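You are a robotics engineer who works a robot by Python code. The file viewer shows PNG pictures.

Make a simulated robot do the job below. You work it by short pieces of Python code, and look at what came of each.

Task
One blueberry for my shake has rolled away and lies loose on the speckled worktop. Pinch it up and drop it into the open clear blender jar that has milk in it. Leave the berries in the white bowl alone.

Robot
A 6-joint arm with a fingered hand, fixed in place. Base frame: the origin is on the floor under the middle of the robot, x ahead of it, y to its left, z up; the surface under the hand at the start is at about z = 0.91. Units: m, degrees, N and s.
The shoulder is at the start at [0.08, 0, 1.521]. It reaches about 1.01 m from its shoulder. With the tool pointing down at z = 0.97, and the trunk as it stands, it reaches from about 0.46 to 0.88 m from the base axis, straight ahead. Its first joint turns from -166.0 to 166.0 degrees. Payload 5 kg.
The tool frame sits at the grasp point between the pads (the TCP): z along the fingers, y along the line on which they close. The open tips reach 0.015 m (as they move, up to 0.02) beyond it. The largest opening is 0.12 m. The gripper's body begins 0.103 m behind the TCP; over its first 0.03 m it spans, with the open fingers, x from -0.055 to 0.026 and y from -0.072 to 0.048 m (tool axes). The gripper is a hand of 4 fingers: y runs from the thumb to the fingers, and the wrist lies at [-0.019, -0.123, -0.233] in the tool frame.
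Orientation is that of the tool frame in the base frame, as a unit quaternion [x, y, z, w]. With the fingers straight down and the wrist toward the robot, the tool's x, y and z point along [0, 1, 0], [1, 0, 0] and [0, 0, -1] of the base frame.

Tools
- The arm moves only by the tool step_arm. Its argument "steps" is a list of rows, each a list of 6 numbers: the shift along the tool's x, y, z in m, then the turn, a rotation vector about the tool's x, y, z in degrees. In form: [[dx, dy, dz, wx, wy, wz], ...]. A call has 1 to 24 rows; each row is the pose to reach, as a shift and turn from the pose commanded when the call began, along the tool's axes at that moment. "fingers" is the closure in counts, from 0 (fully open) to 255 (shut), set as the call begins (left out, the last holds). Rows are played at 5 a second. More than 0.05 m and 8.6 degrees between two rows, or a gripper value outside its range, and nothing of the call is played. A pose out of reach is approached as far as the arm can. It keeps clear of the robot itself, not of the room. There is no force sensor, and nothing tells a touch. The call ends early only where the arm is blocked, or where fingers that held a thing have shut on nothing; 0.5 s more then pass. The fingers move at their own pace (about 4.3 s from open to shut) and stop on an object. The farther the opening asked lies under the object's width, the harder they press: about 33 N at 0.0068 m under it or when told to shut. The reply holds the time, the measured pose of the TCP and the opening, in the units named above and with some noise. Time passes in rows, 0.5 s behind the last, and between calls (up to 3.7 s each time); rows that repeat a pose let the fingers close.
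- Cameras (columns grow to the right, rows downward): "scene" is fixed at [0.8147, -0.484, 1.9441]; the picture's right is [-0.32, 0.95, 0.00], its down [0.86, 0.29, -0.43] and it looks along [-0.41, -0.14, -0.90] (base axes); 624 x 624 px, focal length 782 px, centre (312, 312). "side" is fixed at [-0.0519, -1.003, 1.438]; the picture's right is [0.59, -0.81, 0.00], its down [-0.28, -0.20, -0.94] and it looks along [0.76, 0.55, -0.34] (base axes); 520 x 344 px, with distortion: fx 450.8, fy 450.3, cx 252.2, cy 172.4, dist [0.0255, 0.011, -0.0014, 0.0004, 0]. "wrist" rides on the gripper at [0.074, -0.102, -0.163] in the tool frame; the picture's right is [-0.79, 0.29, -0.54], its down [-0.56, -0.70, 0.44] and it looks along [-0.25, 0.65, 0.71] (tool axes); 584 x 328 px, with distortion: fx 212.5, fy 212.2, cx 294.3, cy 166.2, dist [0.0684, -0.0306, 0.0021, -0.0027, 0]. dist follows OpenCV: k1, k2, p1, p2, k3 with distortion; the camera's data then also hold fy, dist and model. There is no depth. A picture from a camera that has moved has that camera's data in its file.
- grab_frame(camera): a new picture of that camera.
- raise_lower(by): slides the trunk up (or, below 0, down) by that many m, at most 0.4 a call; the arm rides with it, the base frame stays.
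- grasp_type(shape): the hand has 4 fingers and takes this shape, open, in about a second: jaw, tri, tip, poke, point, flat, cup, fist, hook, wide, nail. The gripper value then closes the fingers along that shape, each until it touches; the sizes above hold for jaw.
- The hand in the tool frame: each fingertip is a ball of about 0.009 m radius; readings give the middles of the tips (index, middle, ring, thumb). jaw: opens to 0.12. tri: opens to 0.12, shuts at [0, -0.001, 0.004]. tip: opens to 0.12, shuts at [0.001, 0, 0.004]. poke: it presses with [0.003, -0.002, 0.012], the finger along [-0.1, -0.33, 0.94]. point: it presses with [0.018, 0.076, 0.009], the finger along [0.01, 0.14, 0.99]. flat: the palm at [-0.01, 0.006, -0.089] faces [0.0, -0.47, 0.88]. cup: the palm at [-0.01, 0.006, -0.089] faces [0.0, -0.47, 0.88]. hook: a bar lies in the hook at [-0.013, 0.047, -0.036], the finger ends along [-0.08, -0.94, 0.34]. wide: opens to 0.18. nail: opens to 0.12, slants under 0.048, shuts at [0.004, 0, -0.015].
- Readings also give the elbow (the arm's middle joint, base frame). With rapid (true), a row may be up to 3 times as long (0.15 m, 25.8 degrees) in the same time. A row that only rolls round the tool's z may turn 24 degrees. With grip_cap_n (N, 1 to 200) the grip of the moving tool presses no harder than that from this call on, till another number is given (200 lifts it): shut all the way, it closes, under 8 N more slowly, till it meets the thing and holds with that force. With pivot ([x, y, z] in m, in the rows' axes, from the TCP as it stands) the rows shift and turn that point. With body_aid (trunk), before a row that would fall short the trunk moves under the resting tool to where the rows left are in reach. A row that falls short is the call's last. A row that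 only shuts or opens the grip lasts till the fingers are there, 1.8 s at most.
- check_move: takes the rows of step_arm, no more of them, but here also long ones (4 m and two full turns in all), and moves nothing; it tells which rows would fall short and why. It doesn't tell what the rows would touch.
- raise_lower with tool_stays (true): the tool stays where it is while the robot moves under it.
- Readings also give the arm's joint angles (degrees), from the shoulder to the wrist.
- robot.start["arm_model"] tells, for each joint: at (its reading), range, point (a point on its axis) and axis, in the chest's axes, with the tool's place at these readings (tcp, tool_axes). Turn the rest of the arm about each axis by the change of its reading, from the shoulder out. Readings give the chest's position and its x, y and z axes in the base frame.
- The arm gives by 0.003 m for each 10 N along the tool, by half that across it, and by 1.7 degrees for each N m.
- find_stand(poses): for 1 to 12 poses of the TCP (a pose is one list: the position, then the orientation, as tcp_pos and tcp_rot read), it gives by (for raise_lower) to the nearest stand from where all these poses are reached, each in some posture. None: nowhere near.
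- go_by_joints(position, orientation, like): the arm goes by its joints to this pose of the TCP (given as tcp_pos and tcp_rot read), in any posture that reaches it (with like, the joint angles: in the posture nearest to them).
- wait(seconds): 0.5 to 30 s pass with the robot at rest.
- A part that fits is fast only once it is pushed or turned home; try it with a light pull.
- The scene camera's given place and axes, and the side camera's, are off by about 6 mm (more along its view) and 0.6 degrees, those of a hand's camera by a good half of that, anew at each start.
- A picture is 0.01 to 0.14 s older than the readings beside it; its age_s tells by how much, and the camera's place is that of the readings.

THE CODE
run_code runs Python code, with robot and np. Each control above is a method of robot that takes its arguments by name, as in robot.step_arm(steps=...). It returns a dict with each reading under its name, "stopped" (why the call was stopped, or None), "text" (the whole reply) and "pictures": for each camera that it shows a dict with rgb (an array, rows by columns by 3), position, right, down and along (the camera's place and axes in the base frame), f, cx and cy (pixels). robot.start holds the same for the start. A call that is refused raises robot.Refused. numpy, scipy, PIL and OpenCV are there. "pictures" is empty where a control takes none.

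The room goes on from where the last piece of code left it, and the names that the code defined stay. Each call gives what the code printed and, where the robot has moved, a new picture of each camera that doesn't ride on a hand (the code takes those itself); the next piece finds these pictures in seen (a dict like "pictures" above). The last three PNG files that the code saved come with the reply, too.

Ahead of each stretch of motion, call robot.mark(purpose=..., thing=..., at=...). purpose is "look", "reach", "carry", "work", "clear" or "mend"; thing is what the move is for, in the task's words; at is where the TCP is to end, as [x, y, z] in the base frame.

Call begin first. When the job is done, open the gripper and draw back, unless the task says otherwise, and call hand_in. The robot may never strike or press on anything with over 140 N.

Request:
begin()

```text
The code runs in /workdir/runs/start0.
clock: 0.0
tcp_pos: [0.6705, -0.2506, 1.3171]
tcp_rot: [0.707, 0.707, -0.002, 0.0]
finger_gap: 0.1193
shape: jaw
fingertips: [[0.0083, 0.0681, 0.004], [-0.0131, 0.0689, 0.0044], [-0.0367, 0.0692, -0.0001], [0.0003, -0.0683, 0.0021]]
joint angles: [30.7, 47.7, 0.0, 103.2, 20.2, -116.1, -16.1]
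elbow: [0.3621, -0.1671, 1.2746]
trunk travel left (down, up): [-0.8, 0.04]
chest position: [0.0149, 0.0002, 1.522]
chest axes: [[0.9999, 0.0, -0.0106], [0.0, 1.0, 0.0002], [0.0106, -0.0002, 0.9999]]
at 0 s; pictures: scene, side
```

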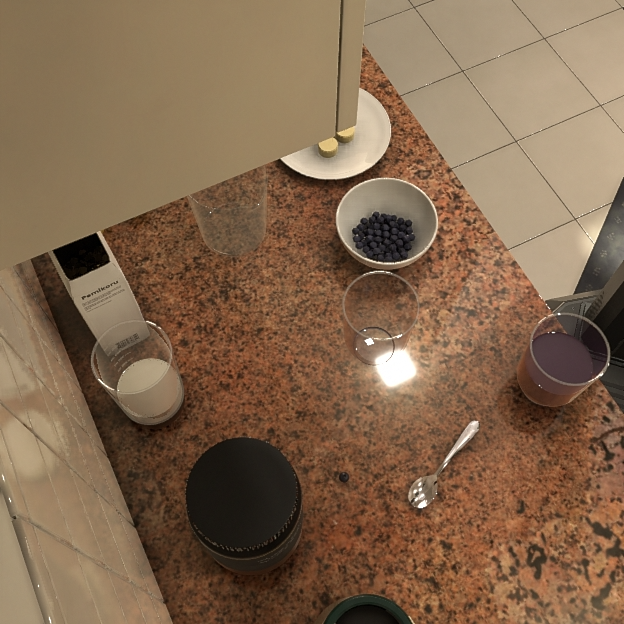

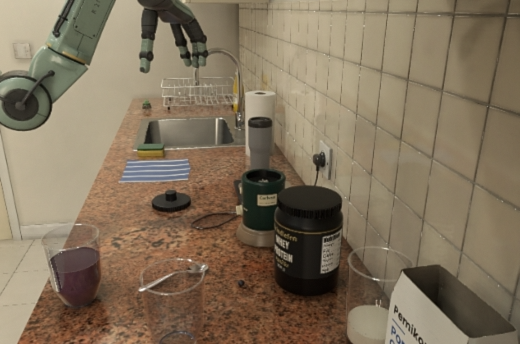

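```python
import cv2
from PIL import Image
from scipy.spatial.transform import Rotation as R
print(robot.start.keys())
for k,v in robot.start.items():
    if k not in('pictures','text'): print(k,v)
P=robot.start['pictures']
for k,v in P.items(): print(k,{a:b for a,b in v.items() if a!='rgb'})
def save(img,name,box=None,s=2):
    im=Image.fromarray(np.asarray(img).astype(np.uint8))
    if box: im=im.crop(box)
    im.resize((int(im.width*s),int(im.height*s)),Image.BICUBIC).save(name)
w=robot.grab_frame(camera='wrist')
print(w['text'])
W0=w['pictures']['wrist']
print({a:b for a,b in W0.items() if a!='rgb'})
save(P['scene']['rgb'],'scene.png',s=2)
save(P['side']['rgb'],'side.png',s=2.5)
save(W0['rgb'],'wrist.png',s=2)
```

```text
dict_keys(['stopped', 'text', 'clock', 'tcp_pos', 'tcp_rot', 'finger_gap', 'shape', 'fingertips', 'joint angles', 'elbow', 'trunk travel left (down, up)', 'chest position', 'chest axes', 'pictures', 'arm_model'])
stopped None
clock 0.0
tcp_pos [0.6705, -0.2506, 1.3171]
tcp_rot [0.707, 0.707, -0.002, 0.0]
finger_gap 0.1193
shape jaw
fingertips [[0.0083, 0.0681, 0.004], [-0.0131, 0.0689, 0.0044], [-0.0367, 0.0692, -0.0001], [0.0003, -0.0683, 0.0021]]
joint angles [30.7, 47.7, 0.0, 103.2, 20.2, -116.1, -16.1]
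elbow [0.3621, -0.1671, 1.2746]
trunk travel left (down, up) [-0.8, 0.04]
chest position [0.0149, 0.0002, 1.522]
chest axes [[0.9999, 0.0, -0.0106], [0.0, 1.0, 0.0002], [0.0106, -0.0002, 0.9999]]
arm_model {'at': [30.72, 47.75, 0.0, 103.23, 20.18, -116.08, -16.13], 'range': [[-164.0, 164.0], [-66.0, 124.0], [0.0, 0.0], [2.0, 147.0], [-164.0, 164.0], [-115.0, 115.0], [-172.0, 172.0]], 'point': [[0.0628, 0.0004, 0.1037], [0.0639, 0.0004, -0.0013], [0.1425, -0.0458, -0.0826], [0.3479, -0.1669, -0.2433], [0.4216, -0.2111, -0.1662], [0.5158, -0.2684, 0.0369], [0.559, -0.2685, -0.0181]], 'axis': [[0.0106, -0.0002, -0.9999], [-0.5108, -0.8597, -0.0052], [0.0, 0.0, 0.0], [-0.5108, -0.8597, -0.0052], [0.4077, -0.2476, 0.8789], [-0.2184, -0.9611, -0.1694], [0.617, -0.0015, -0.7869]], 'slides': [False, False, False, False, False, False, False], 'tcp': [0.6432, -0.2494, -0.1937], 'tool_axes': [[-0.0003, 1.0, -0.0021], [0.9998, 0.0003, 0.0192], [0.0192, -0.0021, -0.9998]]}
scene {'position': array([ 0.8147, -0.484 ,  1.9441]), 'right': array([-0.3204,  0.9473,  0.    ]), 'down': array([ 0.8551,  0.2893, -0.4302]), 'along': array([-0.4075, -0.1378, -0.9027]), 'f': 781.5, 'cx': 312.0, 'cy': 312.0, 'age_s': 0.03}
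wrist {'position': array([ 0.5688, -0.1768,  1.4798]), 'right': array([ 0.2898, -0.7885,  0.5426]), 'down': array([-0.7009, -0.5609, -0.4406]), 'along': array([ 0.6518, -0.2526, -0.715 ]), 'f': 212.5, 'cx': 294.3, 'cy': 166.2, 'fy': 212.2, 'dist': array([ 0.0684, -0.0306,  0.0021, -0.0027,  0.    ]), 'model': 'radial', 'age_s': 0.047}
side {'position': array([-0.0519, -1.003 ,  1.438 ]), 'right': array([ 0.5873, -0.8094,  0.    ]), 'down': array([-0.2772, -0.2012, -0.9395]), 'along': array([ 0.7604,  0.5518, -0.3425]), 'f': 450.8, 'cx': 252.2, 'cy': 172.4, 'fy': 450.3, 'dist': array([ 0.0255,  0.011 , -0.0014,  0.0004,  0.    ]), 'model': 'radial', 'age_s': 0.028}
taken
{'position': array([ 0.5688, -0.1768,  1.4798]), 'right': array([ 0.2898, -0.7885,  0.5426]), 'down': array([-0.7009, -0.5609, -0.4406]), 'along': array([ 0.6518, -0.2526, -0.715 ]), 'f': 212.5, 'cx': 294.3, 'cy': 166.2, 'fy': 212.2, 'dist': array([ 0.0684, -0.0306,  0.0021, -0.0027,  0.    ]), 'model': 'radial', 'age_s': 0.047}
at 0 s; pictures: scene.png, side.png, wrist.png
```

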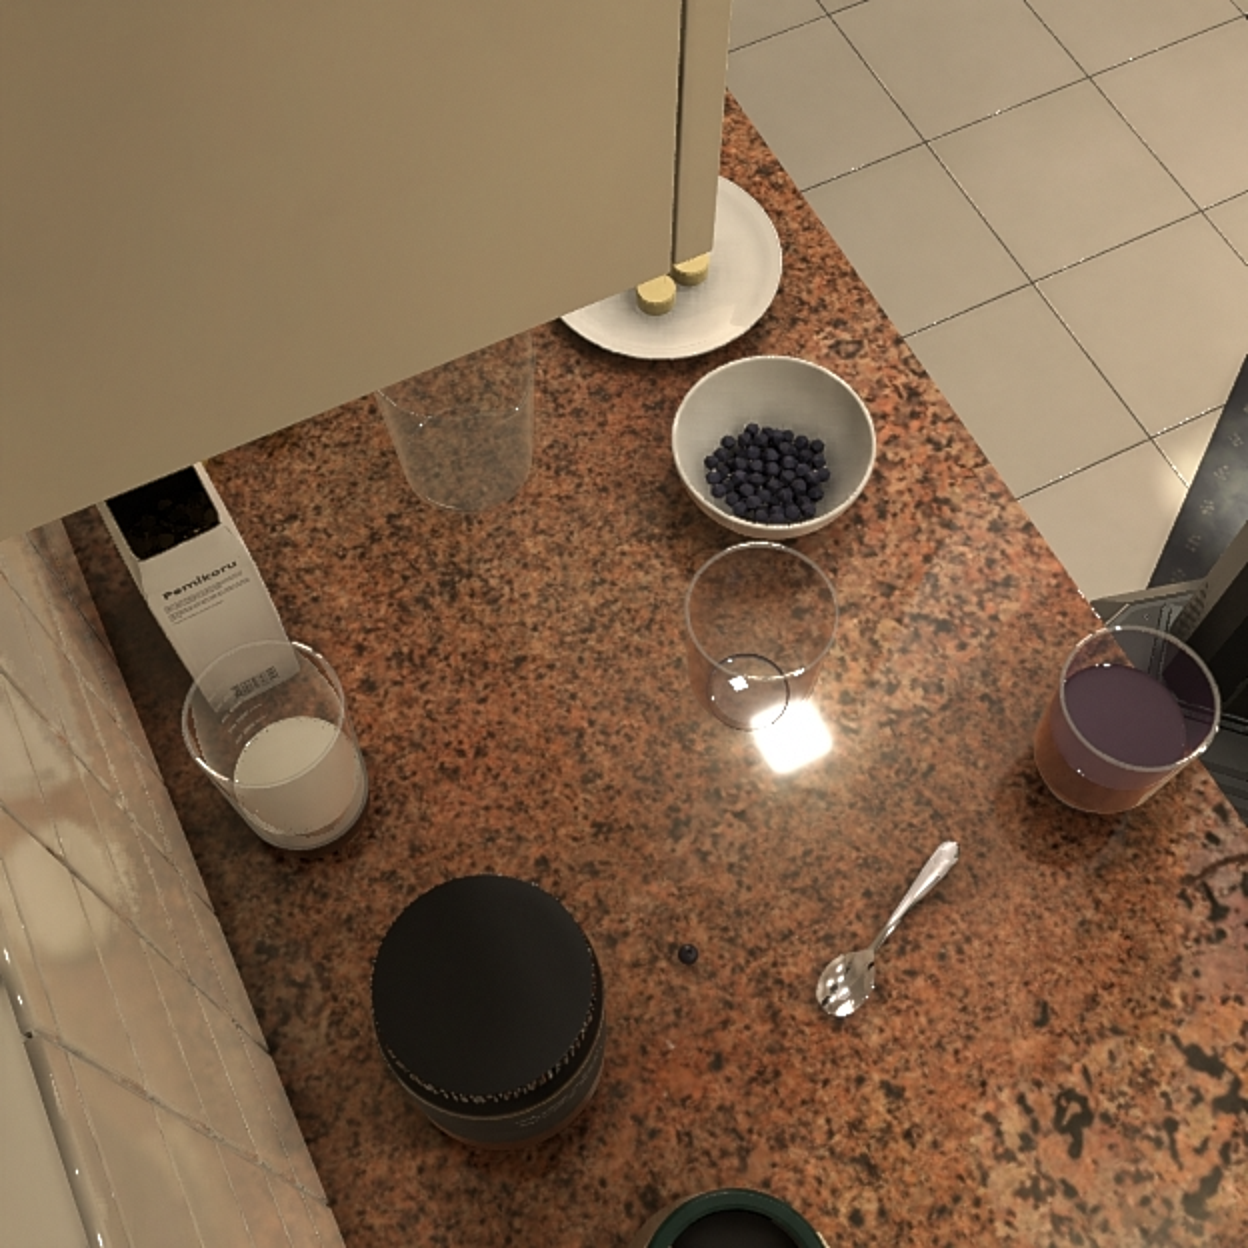

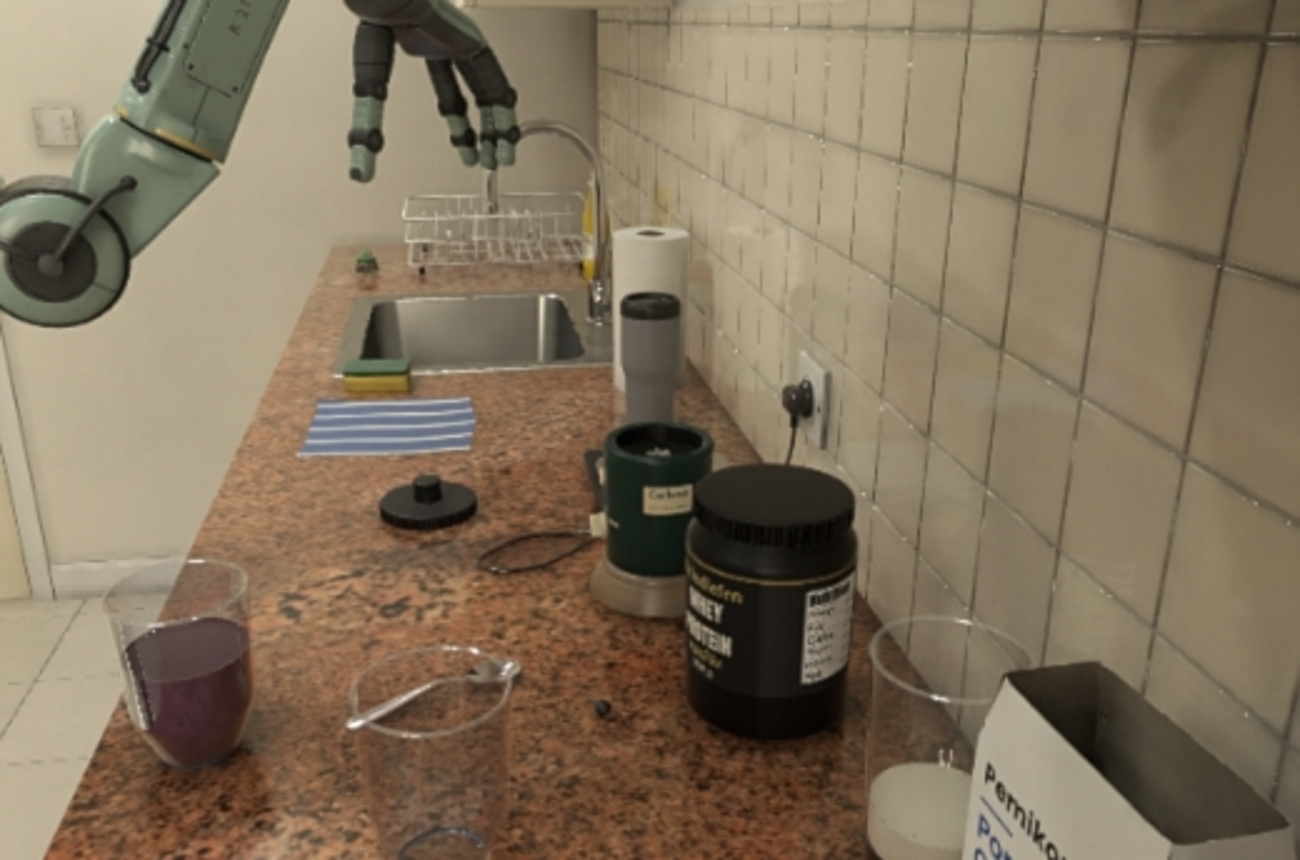

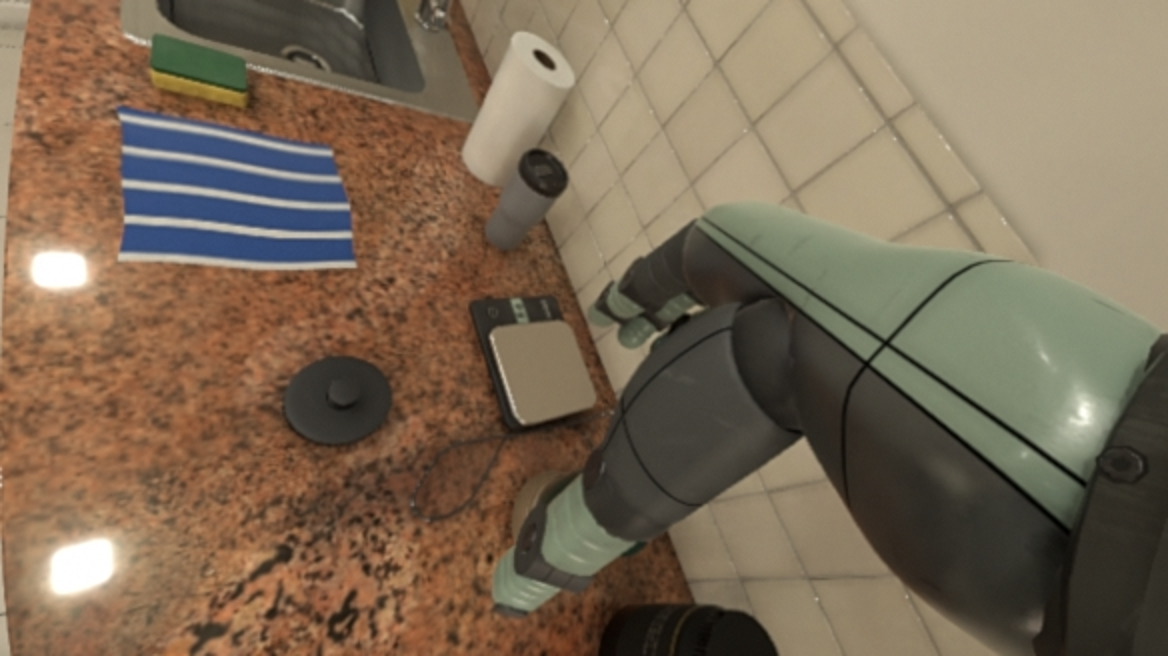

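```python
def ray(c,u,v):
    K=np.array([[c['f'],0,c['cx']],[0,c.get('fy',c['f']),c['cy']],[0,0,1]])
    d=np.array(c.get('dist',np.zeros(5)),float)
    x,y=cv2.undistortPointsIter(np.array([[[u,v]]],float),K,d,None,None,(3,100,1e-9))[0,0]
    r=x*np.array(c['right'])+y*np.array(c['down'])+np.array(c['along'])
    return np.array(c['position']),r/np.linalg.norm(r)
def onz(c,u,v,z):
    p,r=ray(c,u,v); return p+r*(z-p[2])/r[2]
def proj(c,X):
    X=np.atleast_2d(np.array(X,float))-c['position']
    Xc=np.stack([X@c['right'],X@c['down'],X@c['along']],1)
    K=np.array([[c['f'],0,c['cx']],[0,c.get('fy',c['f']),c['cy']],[0,0,1]])
    return cv2.projectPoints(Xc,np.zeros(3),np.zeros(3),K,np.array(c.get('dist',np.zeros(5)),float))[0][:,0]
def tri(obs):
    A=np.zeros((3,3));b=np.zeros(3);L=[]
    for c,u,v in obs:
        p,r=ray(c,u,v);M=np.eye(3)-np.outer(r,r);A+=M;b+=M@p;L.append((M,p))
    X=np.linalg.solve(A,b)
    return X,[np.linalg.norm(M@(X-p)) for M,p in L]
np.set_printoptions(precision=4,suppress=True)
S,D=P['scene'],P['side']
print('berry',tri([(S,343.6,476.6),(D,240.7,283.2)]))
print(onz(S,343.6,476.6,0.917),onz(D,240.7,283.2,0.917))
print('jar rim',tri([(S,132,357),(D,380,264)]))
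print('tub top',tri([(S,242,493),(D,309,196)]))
print('glass top',tri([(S,380.5,305),(D,173,277)]))
print('purple top',tri([(S,570,349),(D,71,237)]))
print('spoon end',tri([(S,475,422),(D,140,290)]))
for u,v in [(364,47),(547,302),(623,412)]: print('edge',onz(S,u,v,.91))
for u,v in [(32,262),(135,525),(171,623)]: print('wall',onz(S,u,v,.91))
save(S['rgb'],'a.png',(313,447,373,507),12)
save(D['rgb'],'b.png',(211,253,271,313),12)
save(S['rgb'],'c.png',(20,220,280,480),4)
```

```text
berry (array([ 0.566 , -0.5247,  0.9144]), [np.float64(0.0008893556443159881), np.float64(0.0008893556443158142)])
[ 0.5662 -0.5239  0.917 ] [ 0.5633 -0.5279  0.917 ]
jar rim (array([ 0.5473, -0.8062,  1.0697]), [np.float64(0.0023857549075165002), np.float64(0.0023857549075166225)])
tub top (array([ 0.6628, -0.6176,  1.0959]), [np.float64(0.002147075675210788), np.float64(0.0021470756752107463)])
glass top (array([ 0.3693, -0.5423,  1.0397]), [np.float64(0.0007823073187557282), np.float64(0.0007823073187557482)])
purple top (array([ 0.352 , -0.2992,  1.0414]), [np.float64(0.00040643187207231644), np.float64(0.0004064318720723319)])
spoon end (array([ 0.4347, -0.3757,  0.9112]), [np.float64(0.0006860535431354517), np.float64(0.0006860535431354912)])
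edge [-0.1674 -0.7202  0.91  ]
edge [ 0.2214 -0.3188  0.91  ]
edge [ 0.3552 -0.1858  0.91  ]
wall [ 0.4042 -1.0697  0.91  ]
wall [ 0.7114 -0.7613  0.91  ]
wall [ 0.8056 -0.6704  0.91  ]
at 0 s; pictures: a.png, b.png, c.png
```

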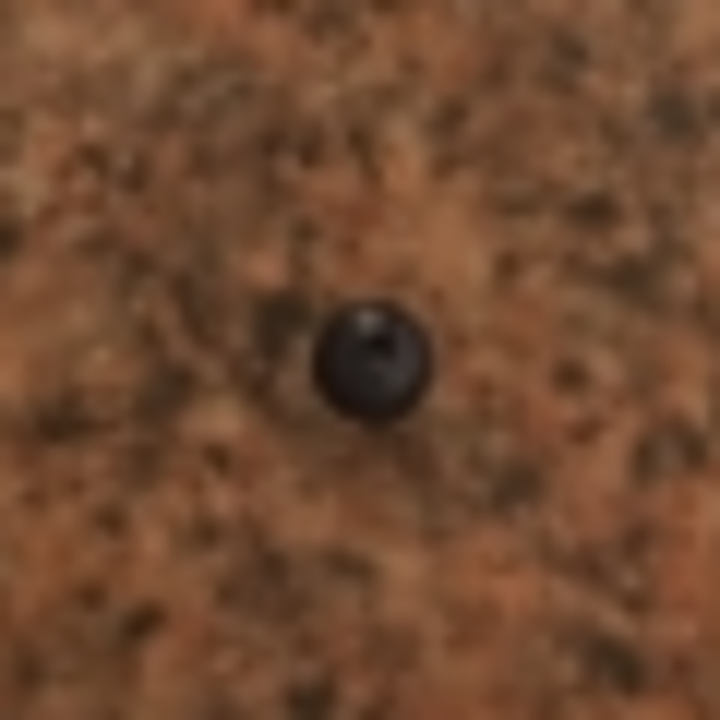

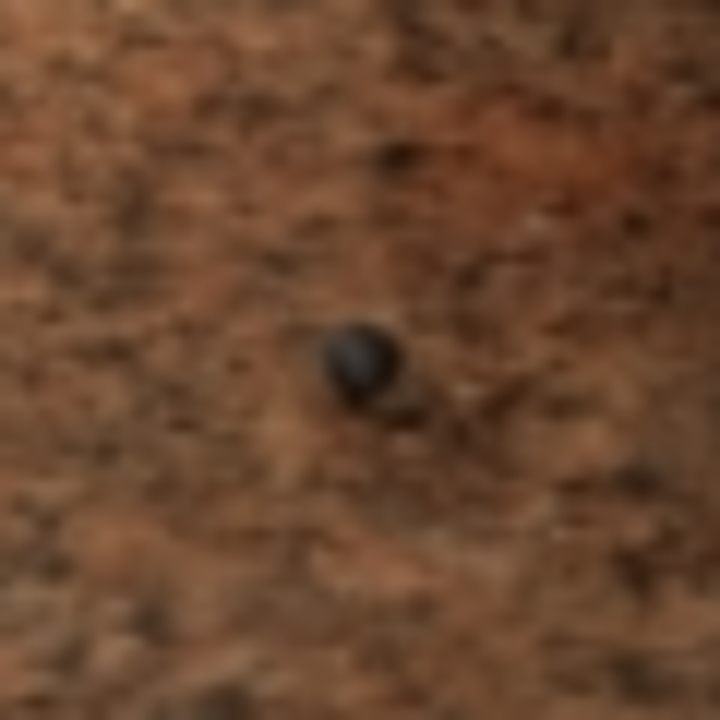

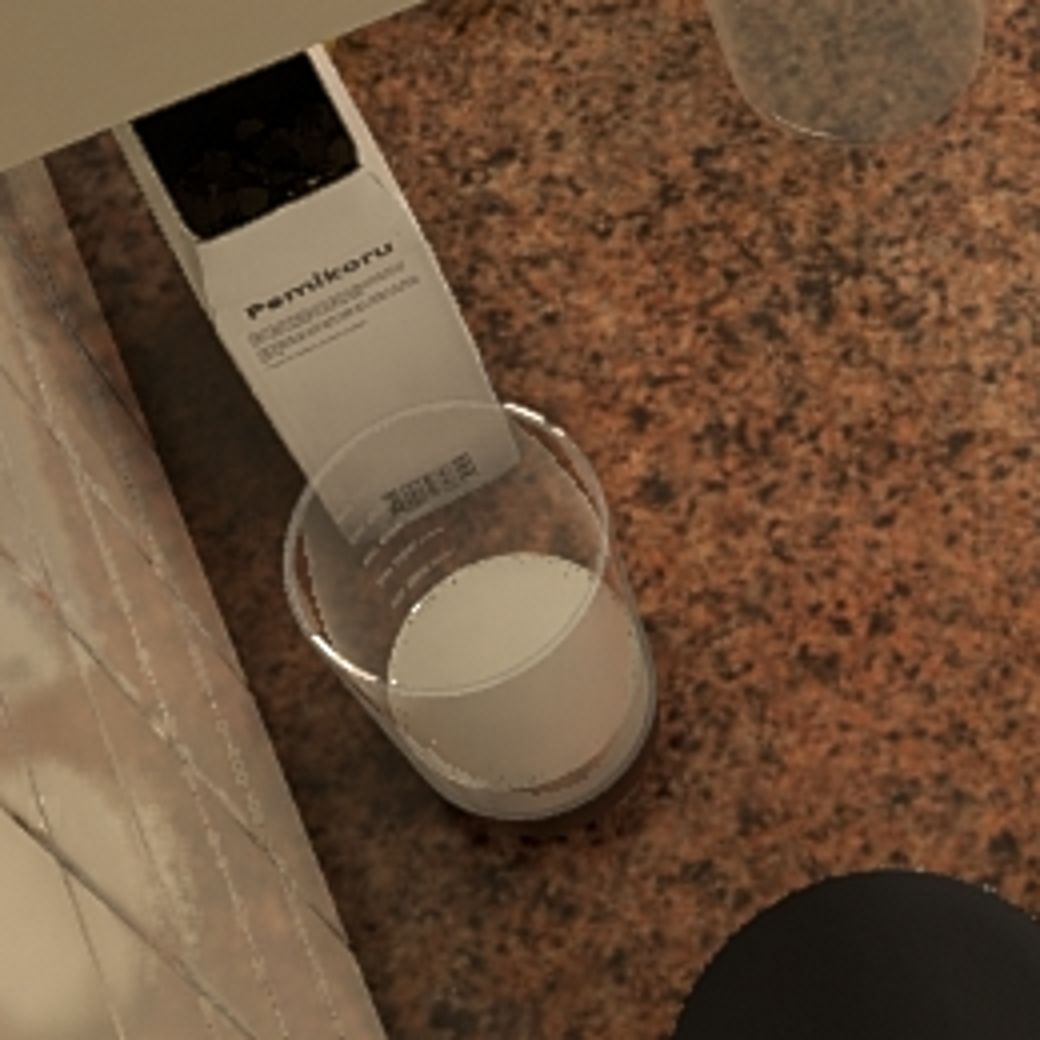

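```python
from scipy.optimize import least_squares
AM=robot.start['arm_model']
CP=np.array(robot.start['chest position']);CA=np.array(robot.start['chest axes']).T
def fk(q,dz=0):
    Rm=np.eye(3);t=np.zeros(3);pts=[]
    for i in range(7):
        p=np.array(AM['point'][i]);a=np.array(AM['axis'][i])
        pts.append(Rm@p+t)
        Ri=R.from_rotvec(a*np.radians(q[i]-AM['at'][i])).as_matrix()
        t=Rm@(p-Ri@p)+t;Rm=Rm@Ri
    o=CP+[0,0,dz]
    return CA@(Rm@AM['tcp']+t)+o, CA@Rm@np.array(AM['tool_axes']).T, np.array(pts)@CA.T+o
q0=np.array(robot.start['joint angles'])
print(fk(q0))
idx=[0,1,3,4,5,6]
def ik(p,Rm,q=q0,dz=0):
    def f(x):
        qq=np.zeros(7);qq[idx]=x;a,b,_=fk(qq,dz)
        return np.r_[a-p,0.2*R.from_matrix(b@Rm.T).as_rotvec()]
    s=least_squares(f,np.array(q)[idx]);qq=np.zeros(7);qq[idx]=s.x
    return qq,np.linalg.norm(s.fun)
R0=np.array([[0,1,0],[1,0,0],[0,0,-1.]]).T
def ori(yaw,tilt=0,roll=0):
    return R.from_euler('z',yaw,degrees=True).as_matrix()@R.from_euler('y',-tilt,degrees=True).as_matrix()@R.from_euler('x',roll,degrees=True).as_matrix()@R0
B=np.array([0.566,-0.5247,0.9155]);J=np.array([0.5473,-0.8062,1.07])
for yaw in(-30,-45,-60,-75,-90,-105):
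    q,e=ik(B+[0,0,.008],ori(yaw));print(yaw,q.round(0),round(e,4),fk(q)[2][[3,5]].round(3).tolist())
for dz in (0,-.05,-.1,-.15):
  for tilt in (15,25,35):
    q,e=ik(J+[0,0,.025],ori(-60,tilt),dz=dz);print(dz,tilt,q.round(0),round(e,4),fk(q,dz)[2][[3,5]].round(3).tolist())
# tub outline
for u,v in [(186,494),(298,497),(243,438),(243,548)]: print('tub',onz(S,u,v,1.096))
for u,v in [(303,510),(250,574)]: print('tub base',onz(S,u,v,.92),onz(S,u,v,1.05))
for u,v in [(274,270),(338,270)]: 
    p,r=ray(D,u,v); c=np.array([0.6628,-0.6176]); rr=r[:2]/np.linalg.norm(r[:2]); d=c-p[:2]; print('tub r',rr[0]*d[1]-rr[1]*d[0])
print('green',onz(D,263,174,1.07),onz(S,368,595,1.07))
for z in (1.45,1.48): print('cupb',onz(S,356,126,z),onz(S,0,271,z))
print('carton',tri([(S,69.5,280),(D,439,265)]),tri([(S,110,262),(D,402,269)]))
```

```text
(array([ 0.6559, -0.2488,  1.3207]), array([[-0.0006,  0.9999,  0.0072],
       [ 1.    ,  0.0006, -0.0006],
       [-0.0006,  0.0072, -0.9999]]), array([[ 0.0788,  0.0006,  1.625 ],
       [ 0.0788,  0.0006,  1.52  ],
       [ 0.1565, -0.0455,  1.4378],
       [ 0.3601, -0.1664,  1.2747],
       [ 0.4347, -0.2107,  1.3509],
       [ 0.5313, -0.2681,  1.5528],
       [ 0.5738, -0.2681,  1.4973]]))
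-30 [ 52.  36.   0.  51.  17. -53. -28.] 0.0 [[0.244, -0.213, 1.213], [0.45, -0.48, 1.156]]
-45 [ 49.  33.   0.  56.   3. -52.  -6.] 0.0 [[0.245, -0.194, 1.201], [0.465, -0.452, 1.156]]
-60 [ 46.  33.   0.  57. -10. -54.  17.] 0.0 [[0.253, -0.182, 1.199], [0.488, -0.428, 1.156]]
-75 [ 43.  34.   0.  54. -22. -58.  38.] 0.0 [[0.269, -0.179, 1.206], [0.515, -0.411, 1.156]]
-90 [ 41.  38.   0.  47. -31. -63.  58.] 0.0 [[0.292, -0.183, 1.224], [0.546, -0.402, 1.156]]
-105 [ 39.  45.   0.  34. -37. -67.  77.] 0.0 [[0.325, -0.197, 1.26], [0.579, -0.401, 1.156]]
0 15 [ 61.  66.   0.  12.   0. -22.  -1.] 0.0324 [[0.267, -0.339, 1.391], [0.424, -0.623, 1.283]]
0 25 [ 61.  64.   0.  12.   2. -12.  -3.] 0.0184 [[0.263, -0.334, 1.375], [0.417, -0.615, 1.254]]
0 35 [ 61.  61.   0.  12.  55.  -1. -55.] 0.0113 [[0.259, -0.328, 1.356], [0.41, -0.603, 1.219]]
-0.05 15 [ 61.  70.   0.  12.   1. -27.  -1.] 0.0203 [[0.27, -0.346, 1.368], [0.43, -0.636, 1.282]]
-0.05 25 [ 61.  68.   0.  12.   4. -17.  -4.] 0.0035 [[0.267, -0.343, 1.352], [0.424, -0.63, 1.254]]
-0.05 35 [ 61.  57.   0.  28.   6. -13.  -6.] 0.0 [[0.253, -0.319, 1.283], [0.413, -0.613, 1.215]]
-0.1 15 [ 61.  74.   0.  12.   1. -32.  -2.] 0.0115 [[0.272, -0.352, 1.346], [0.434, -0.647, 1.284]]
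-0.1 25 [ 61.  64.   0.  30.   2. -31.  -3.] 0.0 [[0.262, -0.334, 1.274], [0.426, -0.634, 1.254]]
-0.1 35 [ 61.  55.   0.  40.   3. -24.  -3.] 0.0 [[0.25, -0.313, 1.22], [0.413, -0.613, 1.215]]
-0.15 15 [ 61.  78.   0.  12.   1. -37.  -2.] 0.0057 [[0.274, -0.356, 1.324], [0.438, -0.654, 1.285]]
-0.15 25 [ 61.  64.   0.  38.   2. -39.  -2.] 0.0 [[0.262, -0.335, 1.225], [0.426, -0.634, 1.254]]
-0.15 35 [ 61.  56.   0.  47.   3. -31.  -3.] 0.0 [[0.251, -0.315, 1.175], [0.413, -0.613, 1.215]]
tub [ 0.6822 -0.6727  1.096 ]
tub [ 0.6464 -0.5568  1.096 ]
tub [ 0.6041 -0.6365  1.096 ]
tub [ 0.7153 -0.5941  1.096 ]
tub base [ 0.6252 -0.5603  0.92  ] [ 0.6493 -0.5506  1.05  ]
tub base [ 0.7214 -0.5974  0.92  ] [ 0.7332 -0.583   1.05  ]
tub r -0.06280284931195806
tub r 0.06724584177363269
green [ 0.7711 -0.4372  1.07  ] [ 0.7149 -0.4552  1.07  ]
cupb [ 0.4263 -0.5787  1.45  ] [ 0.6326 -0.7822  1.45  ]
cupb [ 0.4499 -0.5729  1.48  ] [ 0.6436 -0.7641  1.48  ]
carton (array([ 0.498 , -0.8973,  1.1255]), [np.float64(0.002857921677202097), np.float64(0.0028579216772019276)]) (array([ 0.4607, -0.8622,  1.1255]), [np.float64(0.0029510508355352523), np.float64(0.0029510508355352683)])
at 0 s; pictures: none, as the robot has not moved
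```

```python
st=robot.start
def pose(s): return np.array(s['tcp_pos']),R.from_quat(s['tcp_rot']).as_matrix()
def tips(s):
    p,Rm=pose(s); return np.array(s['fingertips'])@Rm.T+p
def overlay(c,pts,name,box=None,s=4,rad=None):
    im=np.asarray(c['rgb']).astype(np.uint8)
    if box is None: box=(0,0,im.shape[1],im.shape[0])
    im=np.array(Image.fromarray(im).crop(box).resize((int((box[2]-box[0])*s),int((box[3]-box[1])*s)),Image.BICUBIC))
    for i,(X,uv) in enumerate(zip(pts,proj(c,pts))):
        x,y=(uv+0.5-box[:2])*s
        r=(rad[i] if rad is not None else 0.009)*c['f']/((X-c['position'])@c['along'])*s
        cv2.circle(im,(int(x),int(y)),int(r),(255,0,0) if i<4 else (0,255,255),1);cv2.circle(im,(int(x),int(y)),1,(255,255,0),-1)
    Image.fromarray(im).save(name)
overlay(D,tips(st),'a.png',(120,0,230,90),8)
overlay(W0,tips(st),'b.png',(200,100,400,328),4)
def rows(p0,R0_,poses):
    return [list(map(float,np.r_[R0_.T@(p-p0),R.from_matrix(R0_.T@Rm).as_rotvec(degrees=True)])) for p,Rm in poses]
p0,Rs=pose(st)
print(robot.check_move(steps=rows(p0,Rs,[(np.array([0.56,-0.47,1.15]),ori(-50)),(B+[0,0,.06],ori(-55)),(B+[0,0,.008],ori(-55)),(B+[-0.02,0,.2],ori(-55,10)),(J+[0,0,.03],ori(-60,30))]))['text'])
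print(robot.find_stand(poses=[list(B+[0,0,.008])+list(R.from_matrix(ori(-55)).as_quat()),list(J+[0,0,.02])+list(R.from_matrix(ori(-60,30)).as_quat())])['text'])
```

```text
would fall short: row 5 (row 5: the arm is stretched; short by 0.012 m and 1.0 degrees; the last pose is in reach with the trunk moved by -0.05 m; with body_aid the robot looks for a place from which the rows are in reach)
fingertips at the last pose, as now bent (base frame): [[0.584, -0.854, 1.13], [0.566, -0.866, 1.129], [0.545, -0.875, 1.134], [0.517, -0.754, 1.063]]
by: -0.3
at 0 s; pictures: scene, side, a.png, b.png
```

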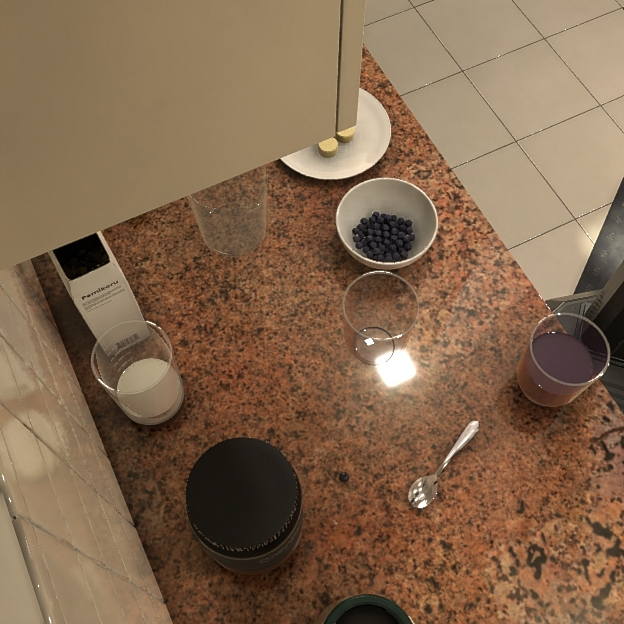

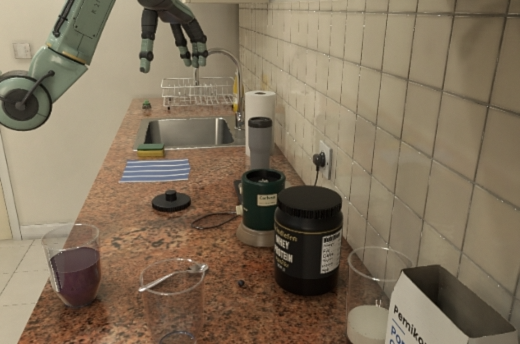

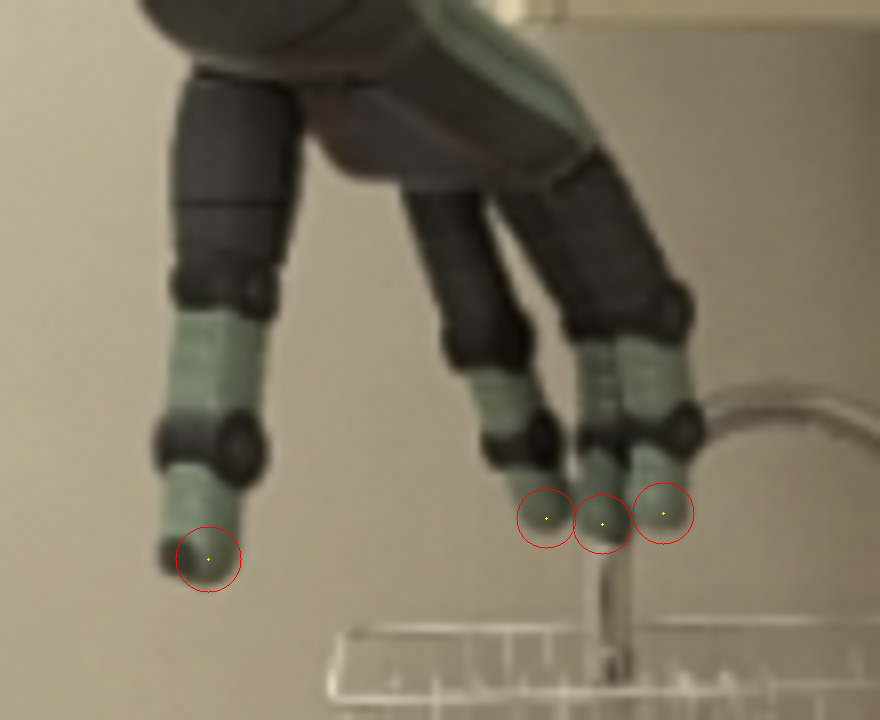

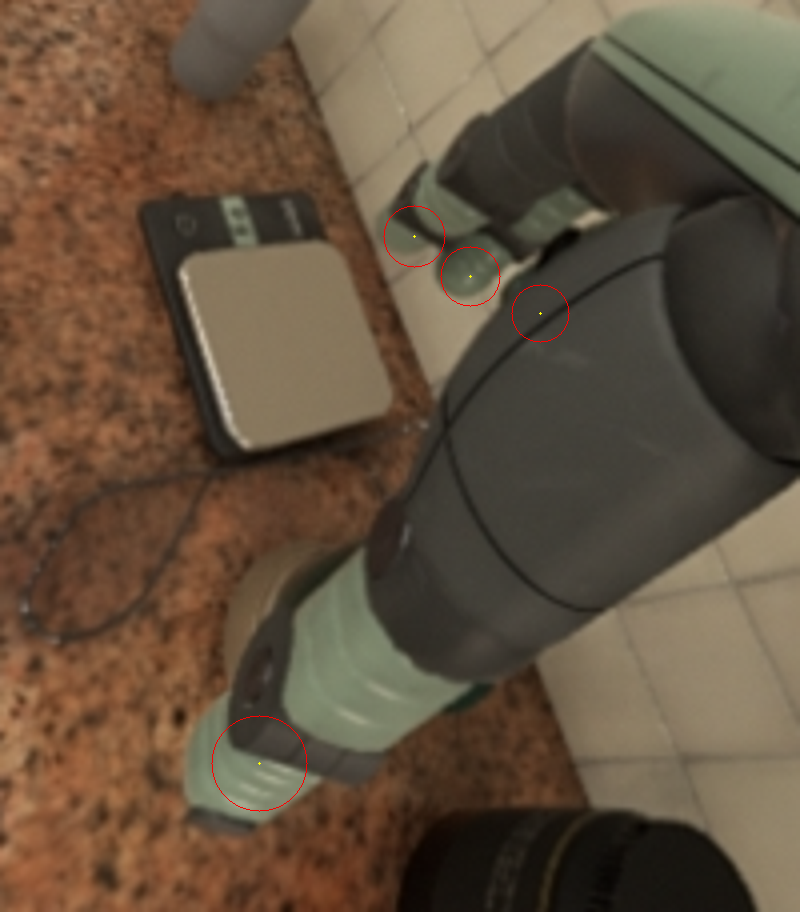

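```python
from scipy.spatial.transform import Slerp
from scipy.interpolate import PchipInterpolator
cmd=[p0.copy(),Rs.copy()]
def plan(way,n,ease=True):
    ps=np.array([cmd[0]]+[w[0] for w in way]);Rr=R.from_matrix([cmd[1]]+[w[1] for w in way])
    d=np.r_[0,np.cumsum(np.linalg.norm(np.diff(ps,axis=0),axis=1)+1e-6)];d/=d[-1]
    t=np.arange(1,n+1)/n
    if ease: t=0.4*t+0.6*(0.5-0.5*np.cos(np.pi*t))
    t=np.clip(t,0,1)
    return list(zip(PchipInterpolator(d,ps)(t),Slerp(d,Rr)(t).as_matrix()))
def play(poses,**k):
    r=robot.step_arm(steps=rows(cmd[0],cmd[1],poses),**k)
    cmd[0],cmd[1]=poses[-1][0].copy(),poses[-1][1].copy()
    print(r['text']);return r
pre=np.array([0.548,-0.505,0.99])
robot.mark(purpose='reach',thing='loose blueberry',at=list(map(float,pre)))
r=robot.grasp_type(shape='tip');print(r['text'])
r=play(plan([(np.array([0.57,-0.45,1.14]),ori(-38)),(pre,ori(-50))],14),fingers=180)
r1=r
W1=robot.grab_frame(camera='wrist')['pictures']['wrist']
S1=robot.grab_frame(camera='scene')['pictures']['scene']
D1=robot.grab_frame(camera='side')['pictures']['side']
pts=np.vstack([tips(r),B]);rad=[.009]*4+[.0067]
overlay(W1,pts,'a.png',None,2.5,rad)
overlay(D1,pts,'b.png',(160,150,320,310),6,rad)
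overlay(S1,pts,'c.png',(260,390,440,570),5,rad)
```

```text
clock: 0.9
tcp_pos: [0.6704, -0.2503, 1.3171]
tcp_rot: [0.707, 0.707, -0.002, -0.001]
finger_gap: 0.116
shape: tip
fingertips: [[-0.0005, 0.0642, 0.0053], [-0.0117, -0.0044, -0.0499], [-0.0332, -0.0076, -0.0633], [0.0009, -0.07, 0.0027]]
joint angles: [30.7, 47.7, 0.0, 103.2, 20.1, -116.1, -16.1]
elbow: [0.3609, -0.1681, 1.2751]
trunk travel left (down, up): [-0.8, 0.04]
chest position: [0.0149, 0.0002, 1.522]
chest axes: [[0.9999, 0.0, -0.0105], [0.0, 1.0, 0.0003], [0.0105, -0.0003, 0.9999]]
clock: 4.8
tcp_pos: [0.549, -0.5038, 0.9897]
tcp_rot: [0.94, 0.341, 0.0, -0.001]
finger_gap: 0.0347
shape: tip
fingertips: [[0.0017, 0.0265, 0.0056], [-0.0114, -0.0043, -0.0554], [-0.033, -0.0076, -0.0647], [0.0001, -0.0283, 0.003]]
joint angles: [49.3, 26.8, 0.0, 78.2, 0.0, -67.7, 0.9]
elbow: [0.2209, -0.1652, 1.1768]
joints allow a turn about the tool's z of: [90.0, -70.0]
trunk travel left (down, up): [-0.8, 0.04]
chest position: [0.016, -0.0006, 1.5226]
chest axes: [[0.9999, 0.0, -0.0101], [0.0, 1.0, 0.0004], [0.0101, -0.0004, 0.9999]]
at 5 s; pictures: scene, side, a.png, b.png, c.png
```

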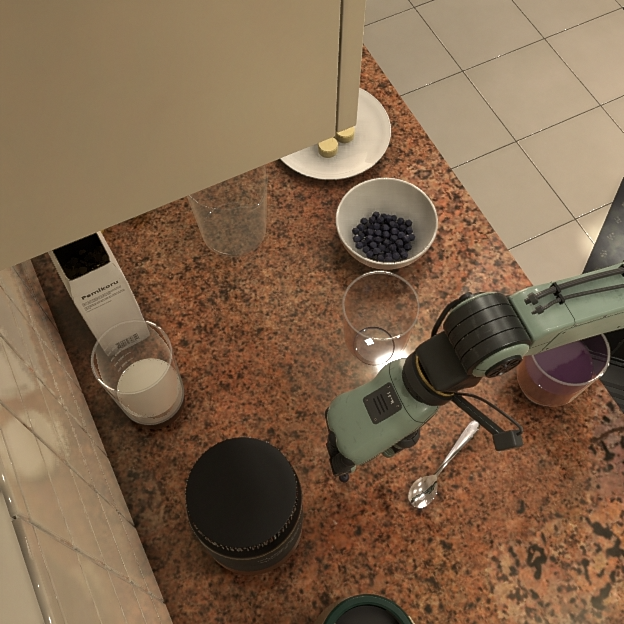

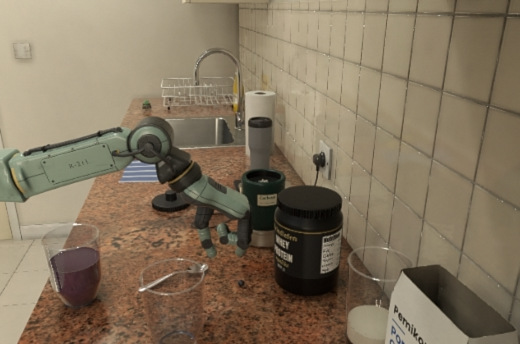

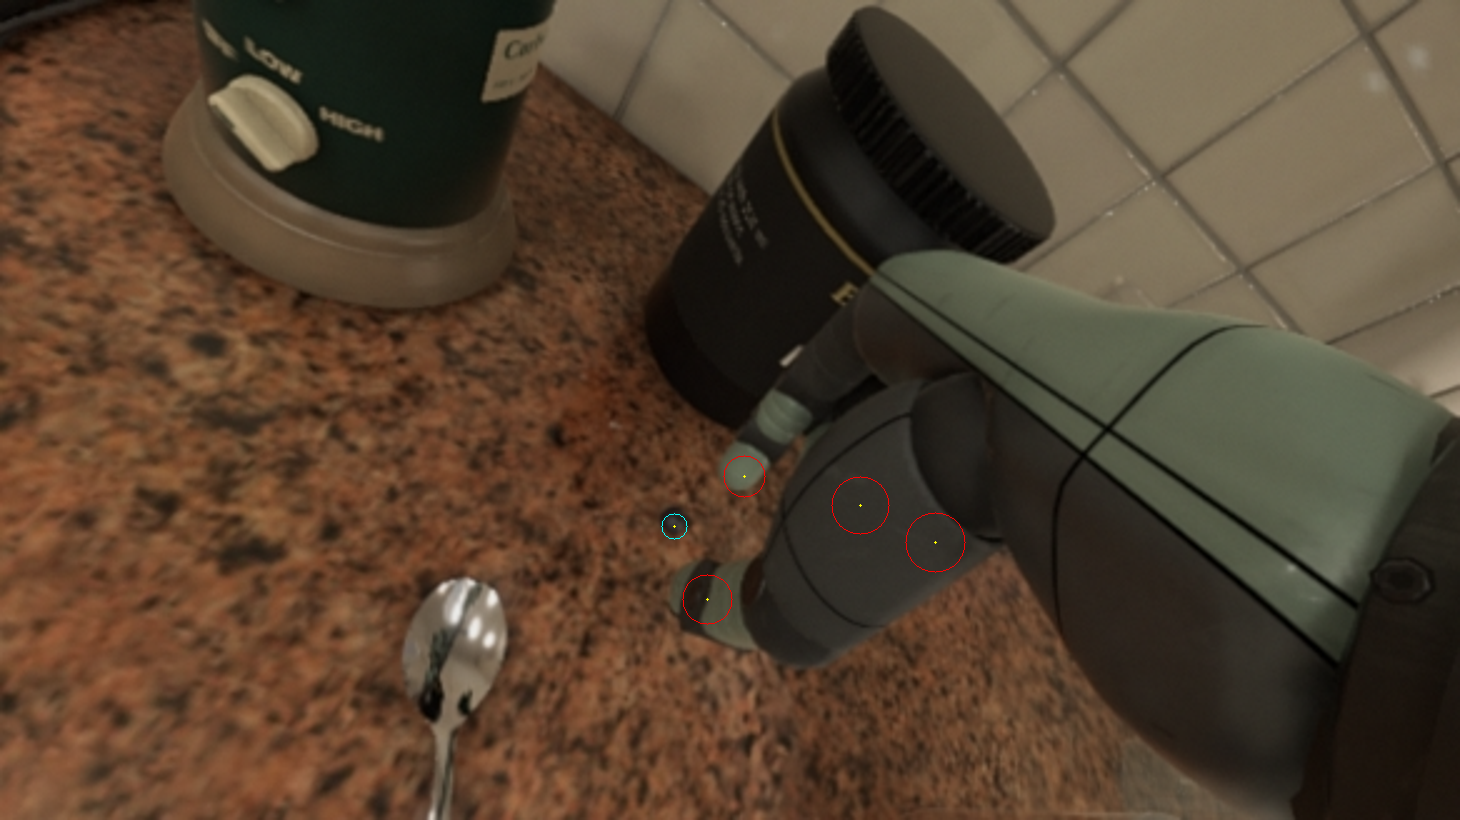

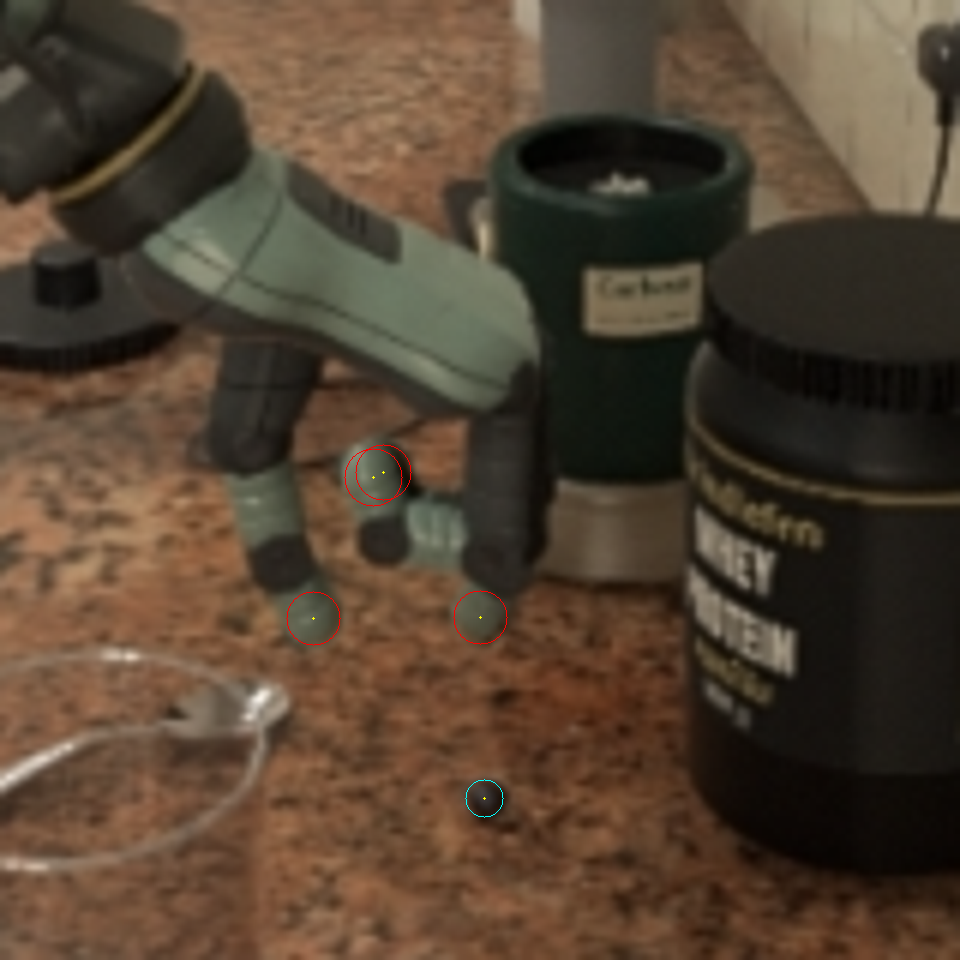

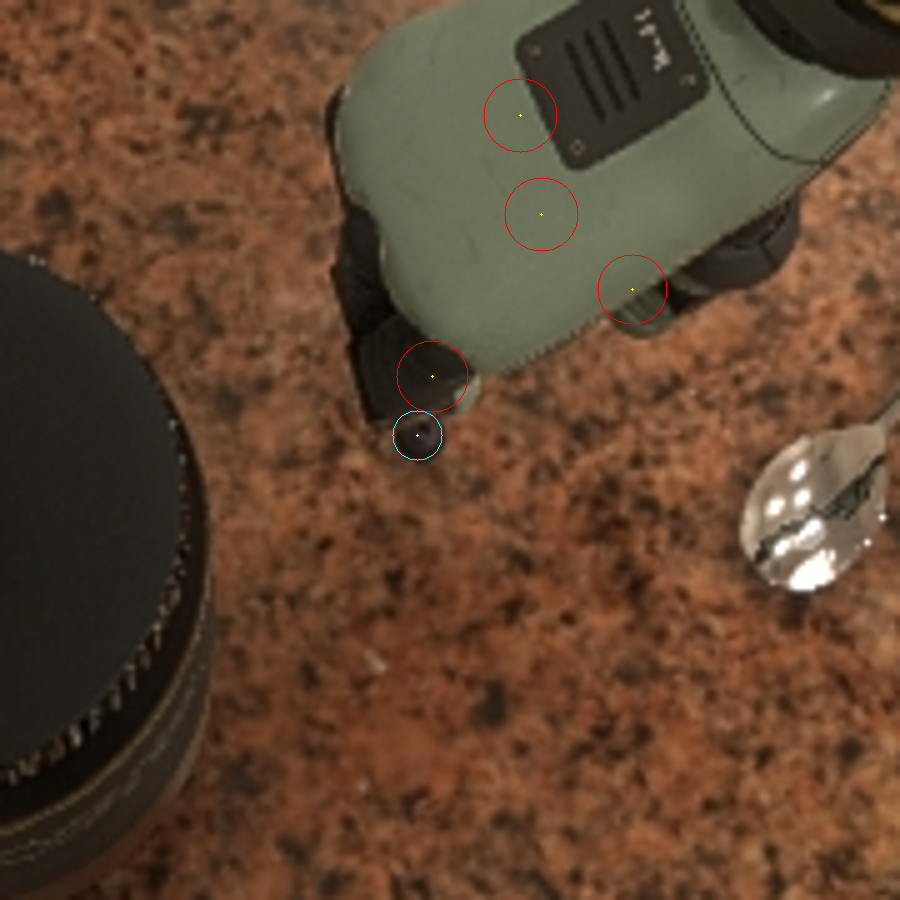

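```python
def avg(cam,n=5):
    L=[robot.grab_frame(camera=cam)['pictures'][cam] for _ in range(n)]
    c=dict(L[-1]);c['rgb']=np.mean([l['rgb'] for l in L],0)
    for k in('position','right','down','along'): c[k]=np.mean([l[k] for l in L],0)
    return c
W1=avg('wrist');D1=avg('side')
def br(c,g=1.7):
    c=dict(c);c['rgb']=np.clip(c['rgb']*g,0,255);return c
overlay(br(W1),pts,'a.png',(245,170,325,260),11,rad)
overlay(br(D1,1.4),pts,'b.png',(190,225,265,300),13,rad)
print(proj(W1,pts),proj(D1,pts),tips(r1))
```

```text
[[297.2728 190.0073]
 [343.6946 201.5429]
 [373.6516 216.4643]
 [282.5772 239.1987]
 [269.1217 210.1153]] [[239.6404 252.3817]
 [223.4716 228.2244]
 [221.6799 229.1242]
 [211.7583 252.5625]
 [240.2266 282.6604]] [[ 0.5673 -0.523   0.9841]
 [ 0.5375 -0.5079  1.0451]
 [ 0.5188 -0.5192  1.0544]
 [ 0.5309 -0.482   0.9868]]
at 5 s; pictures: a.png, b.png
```

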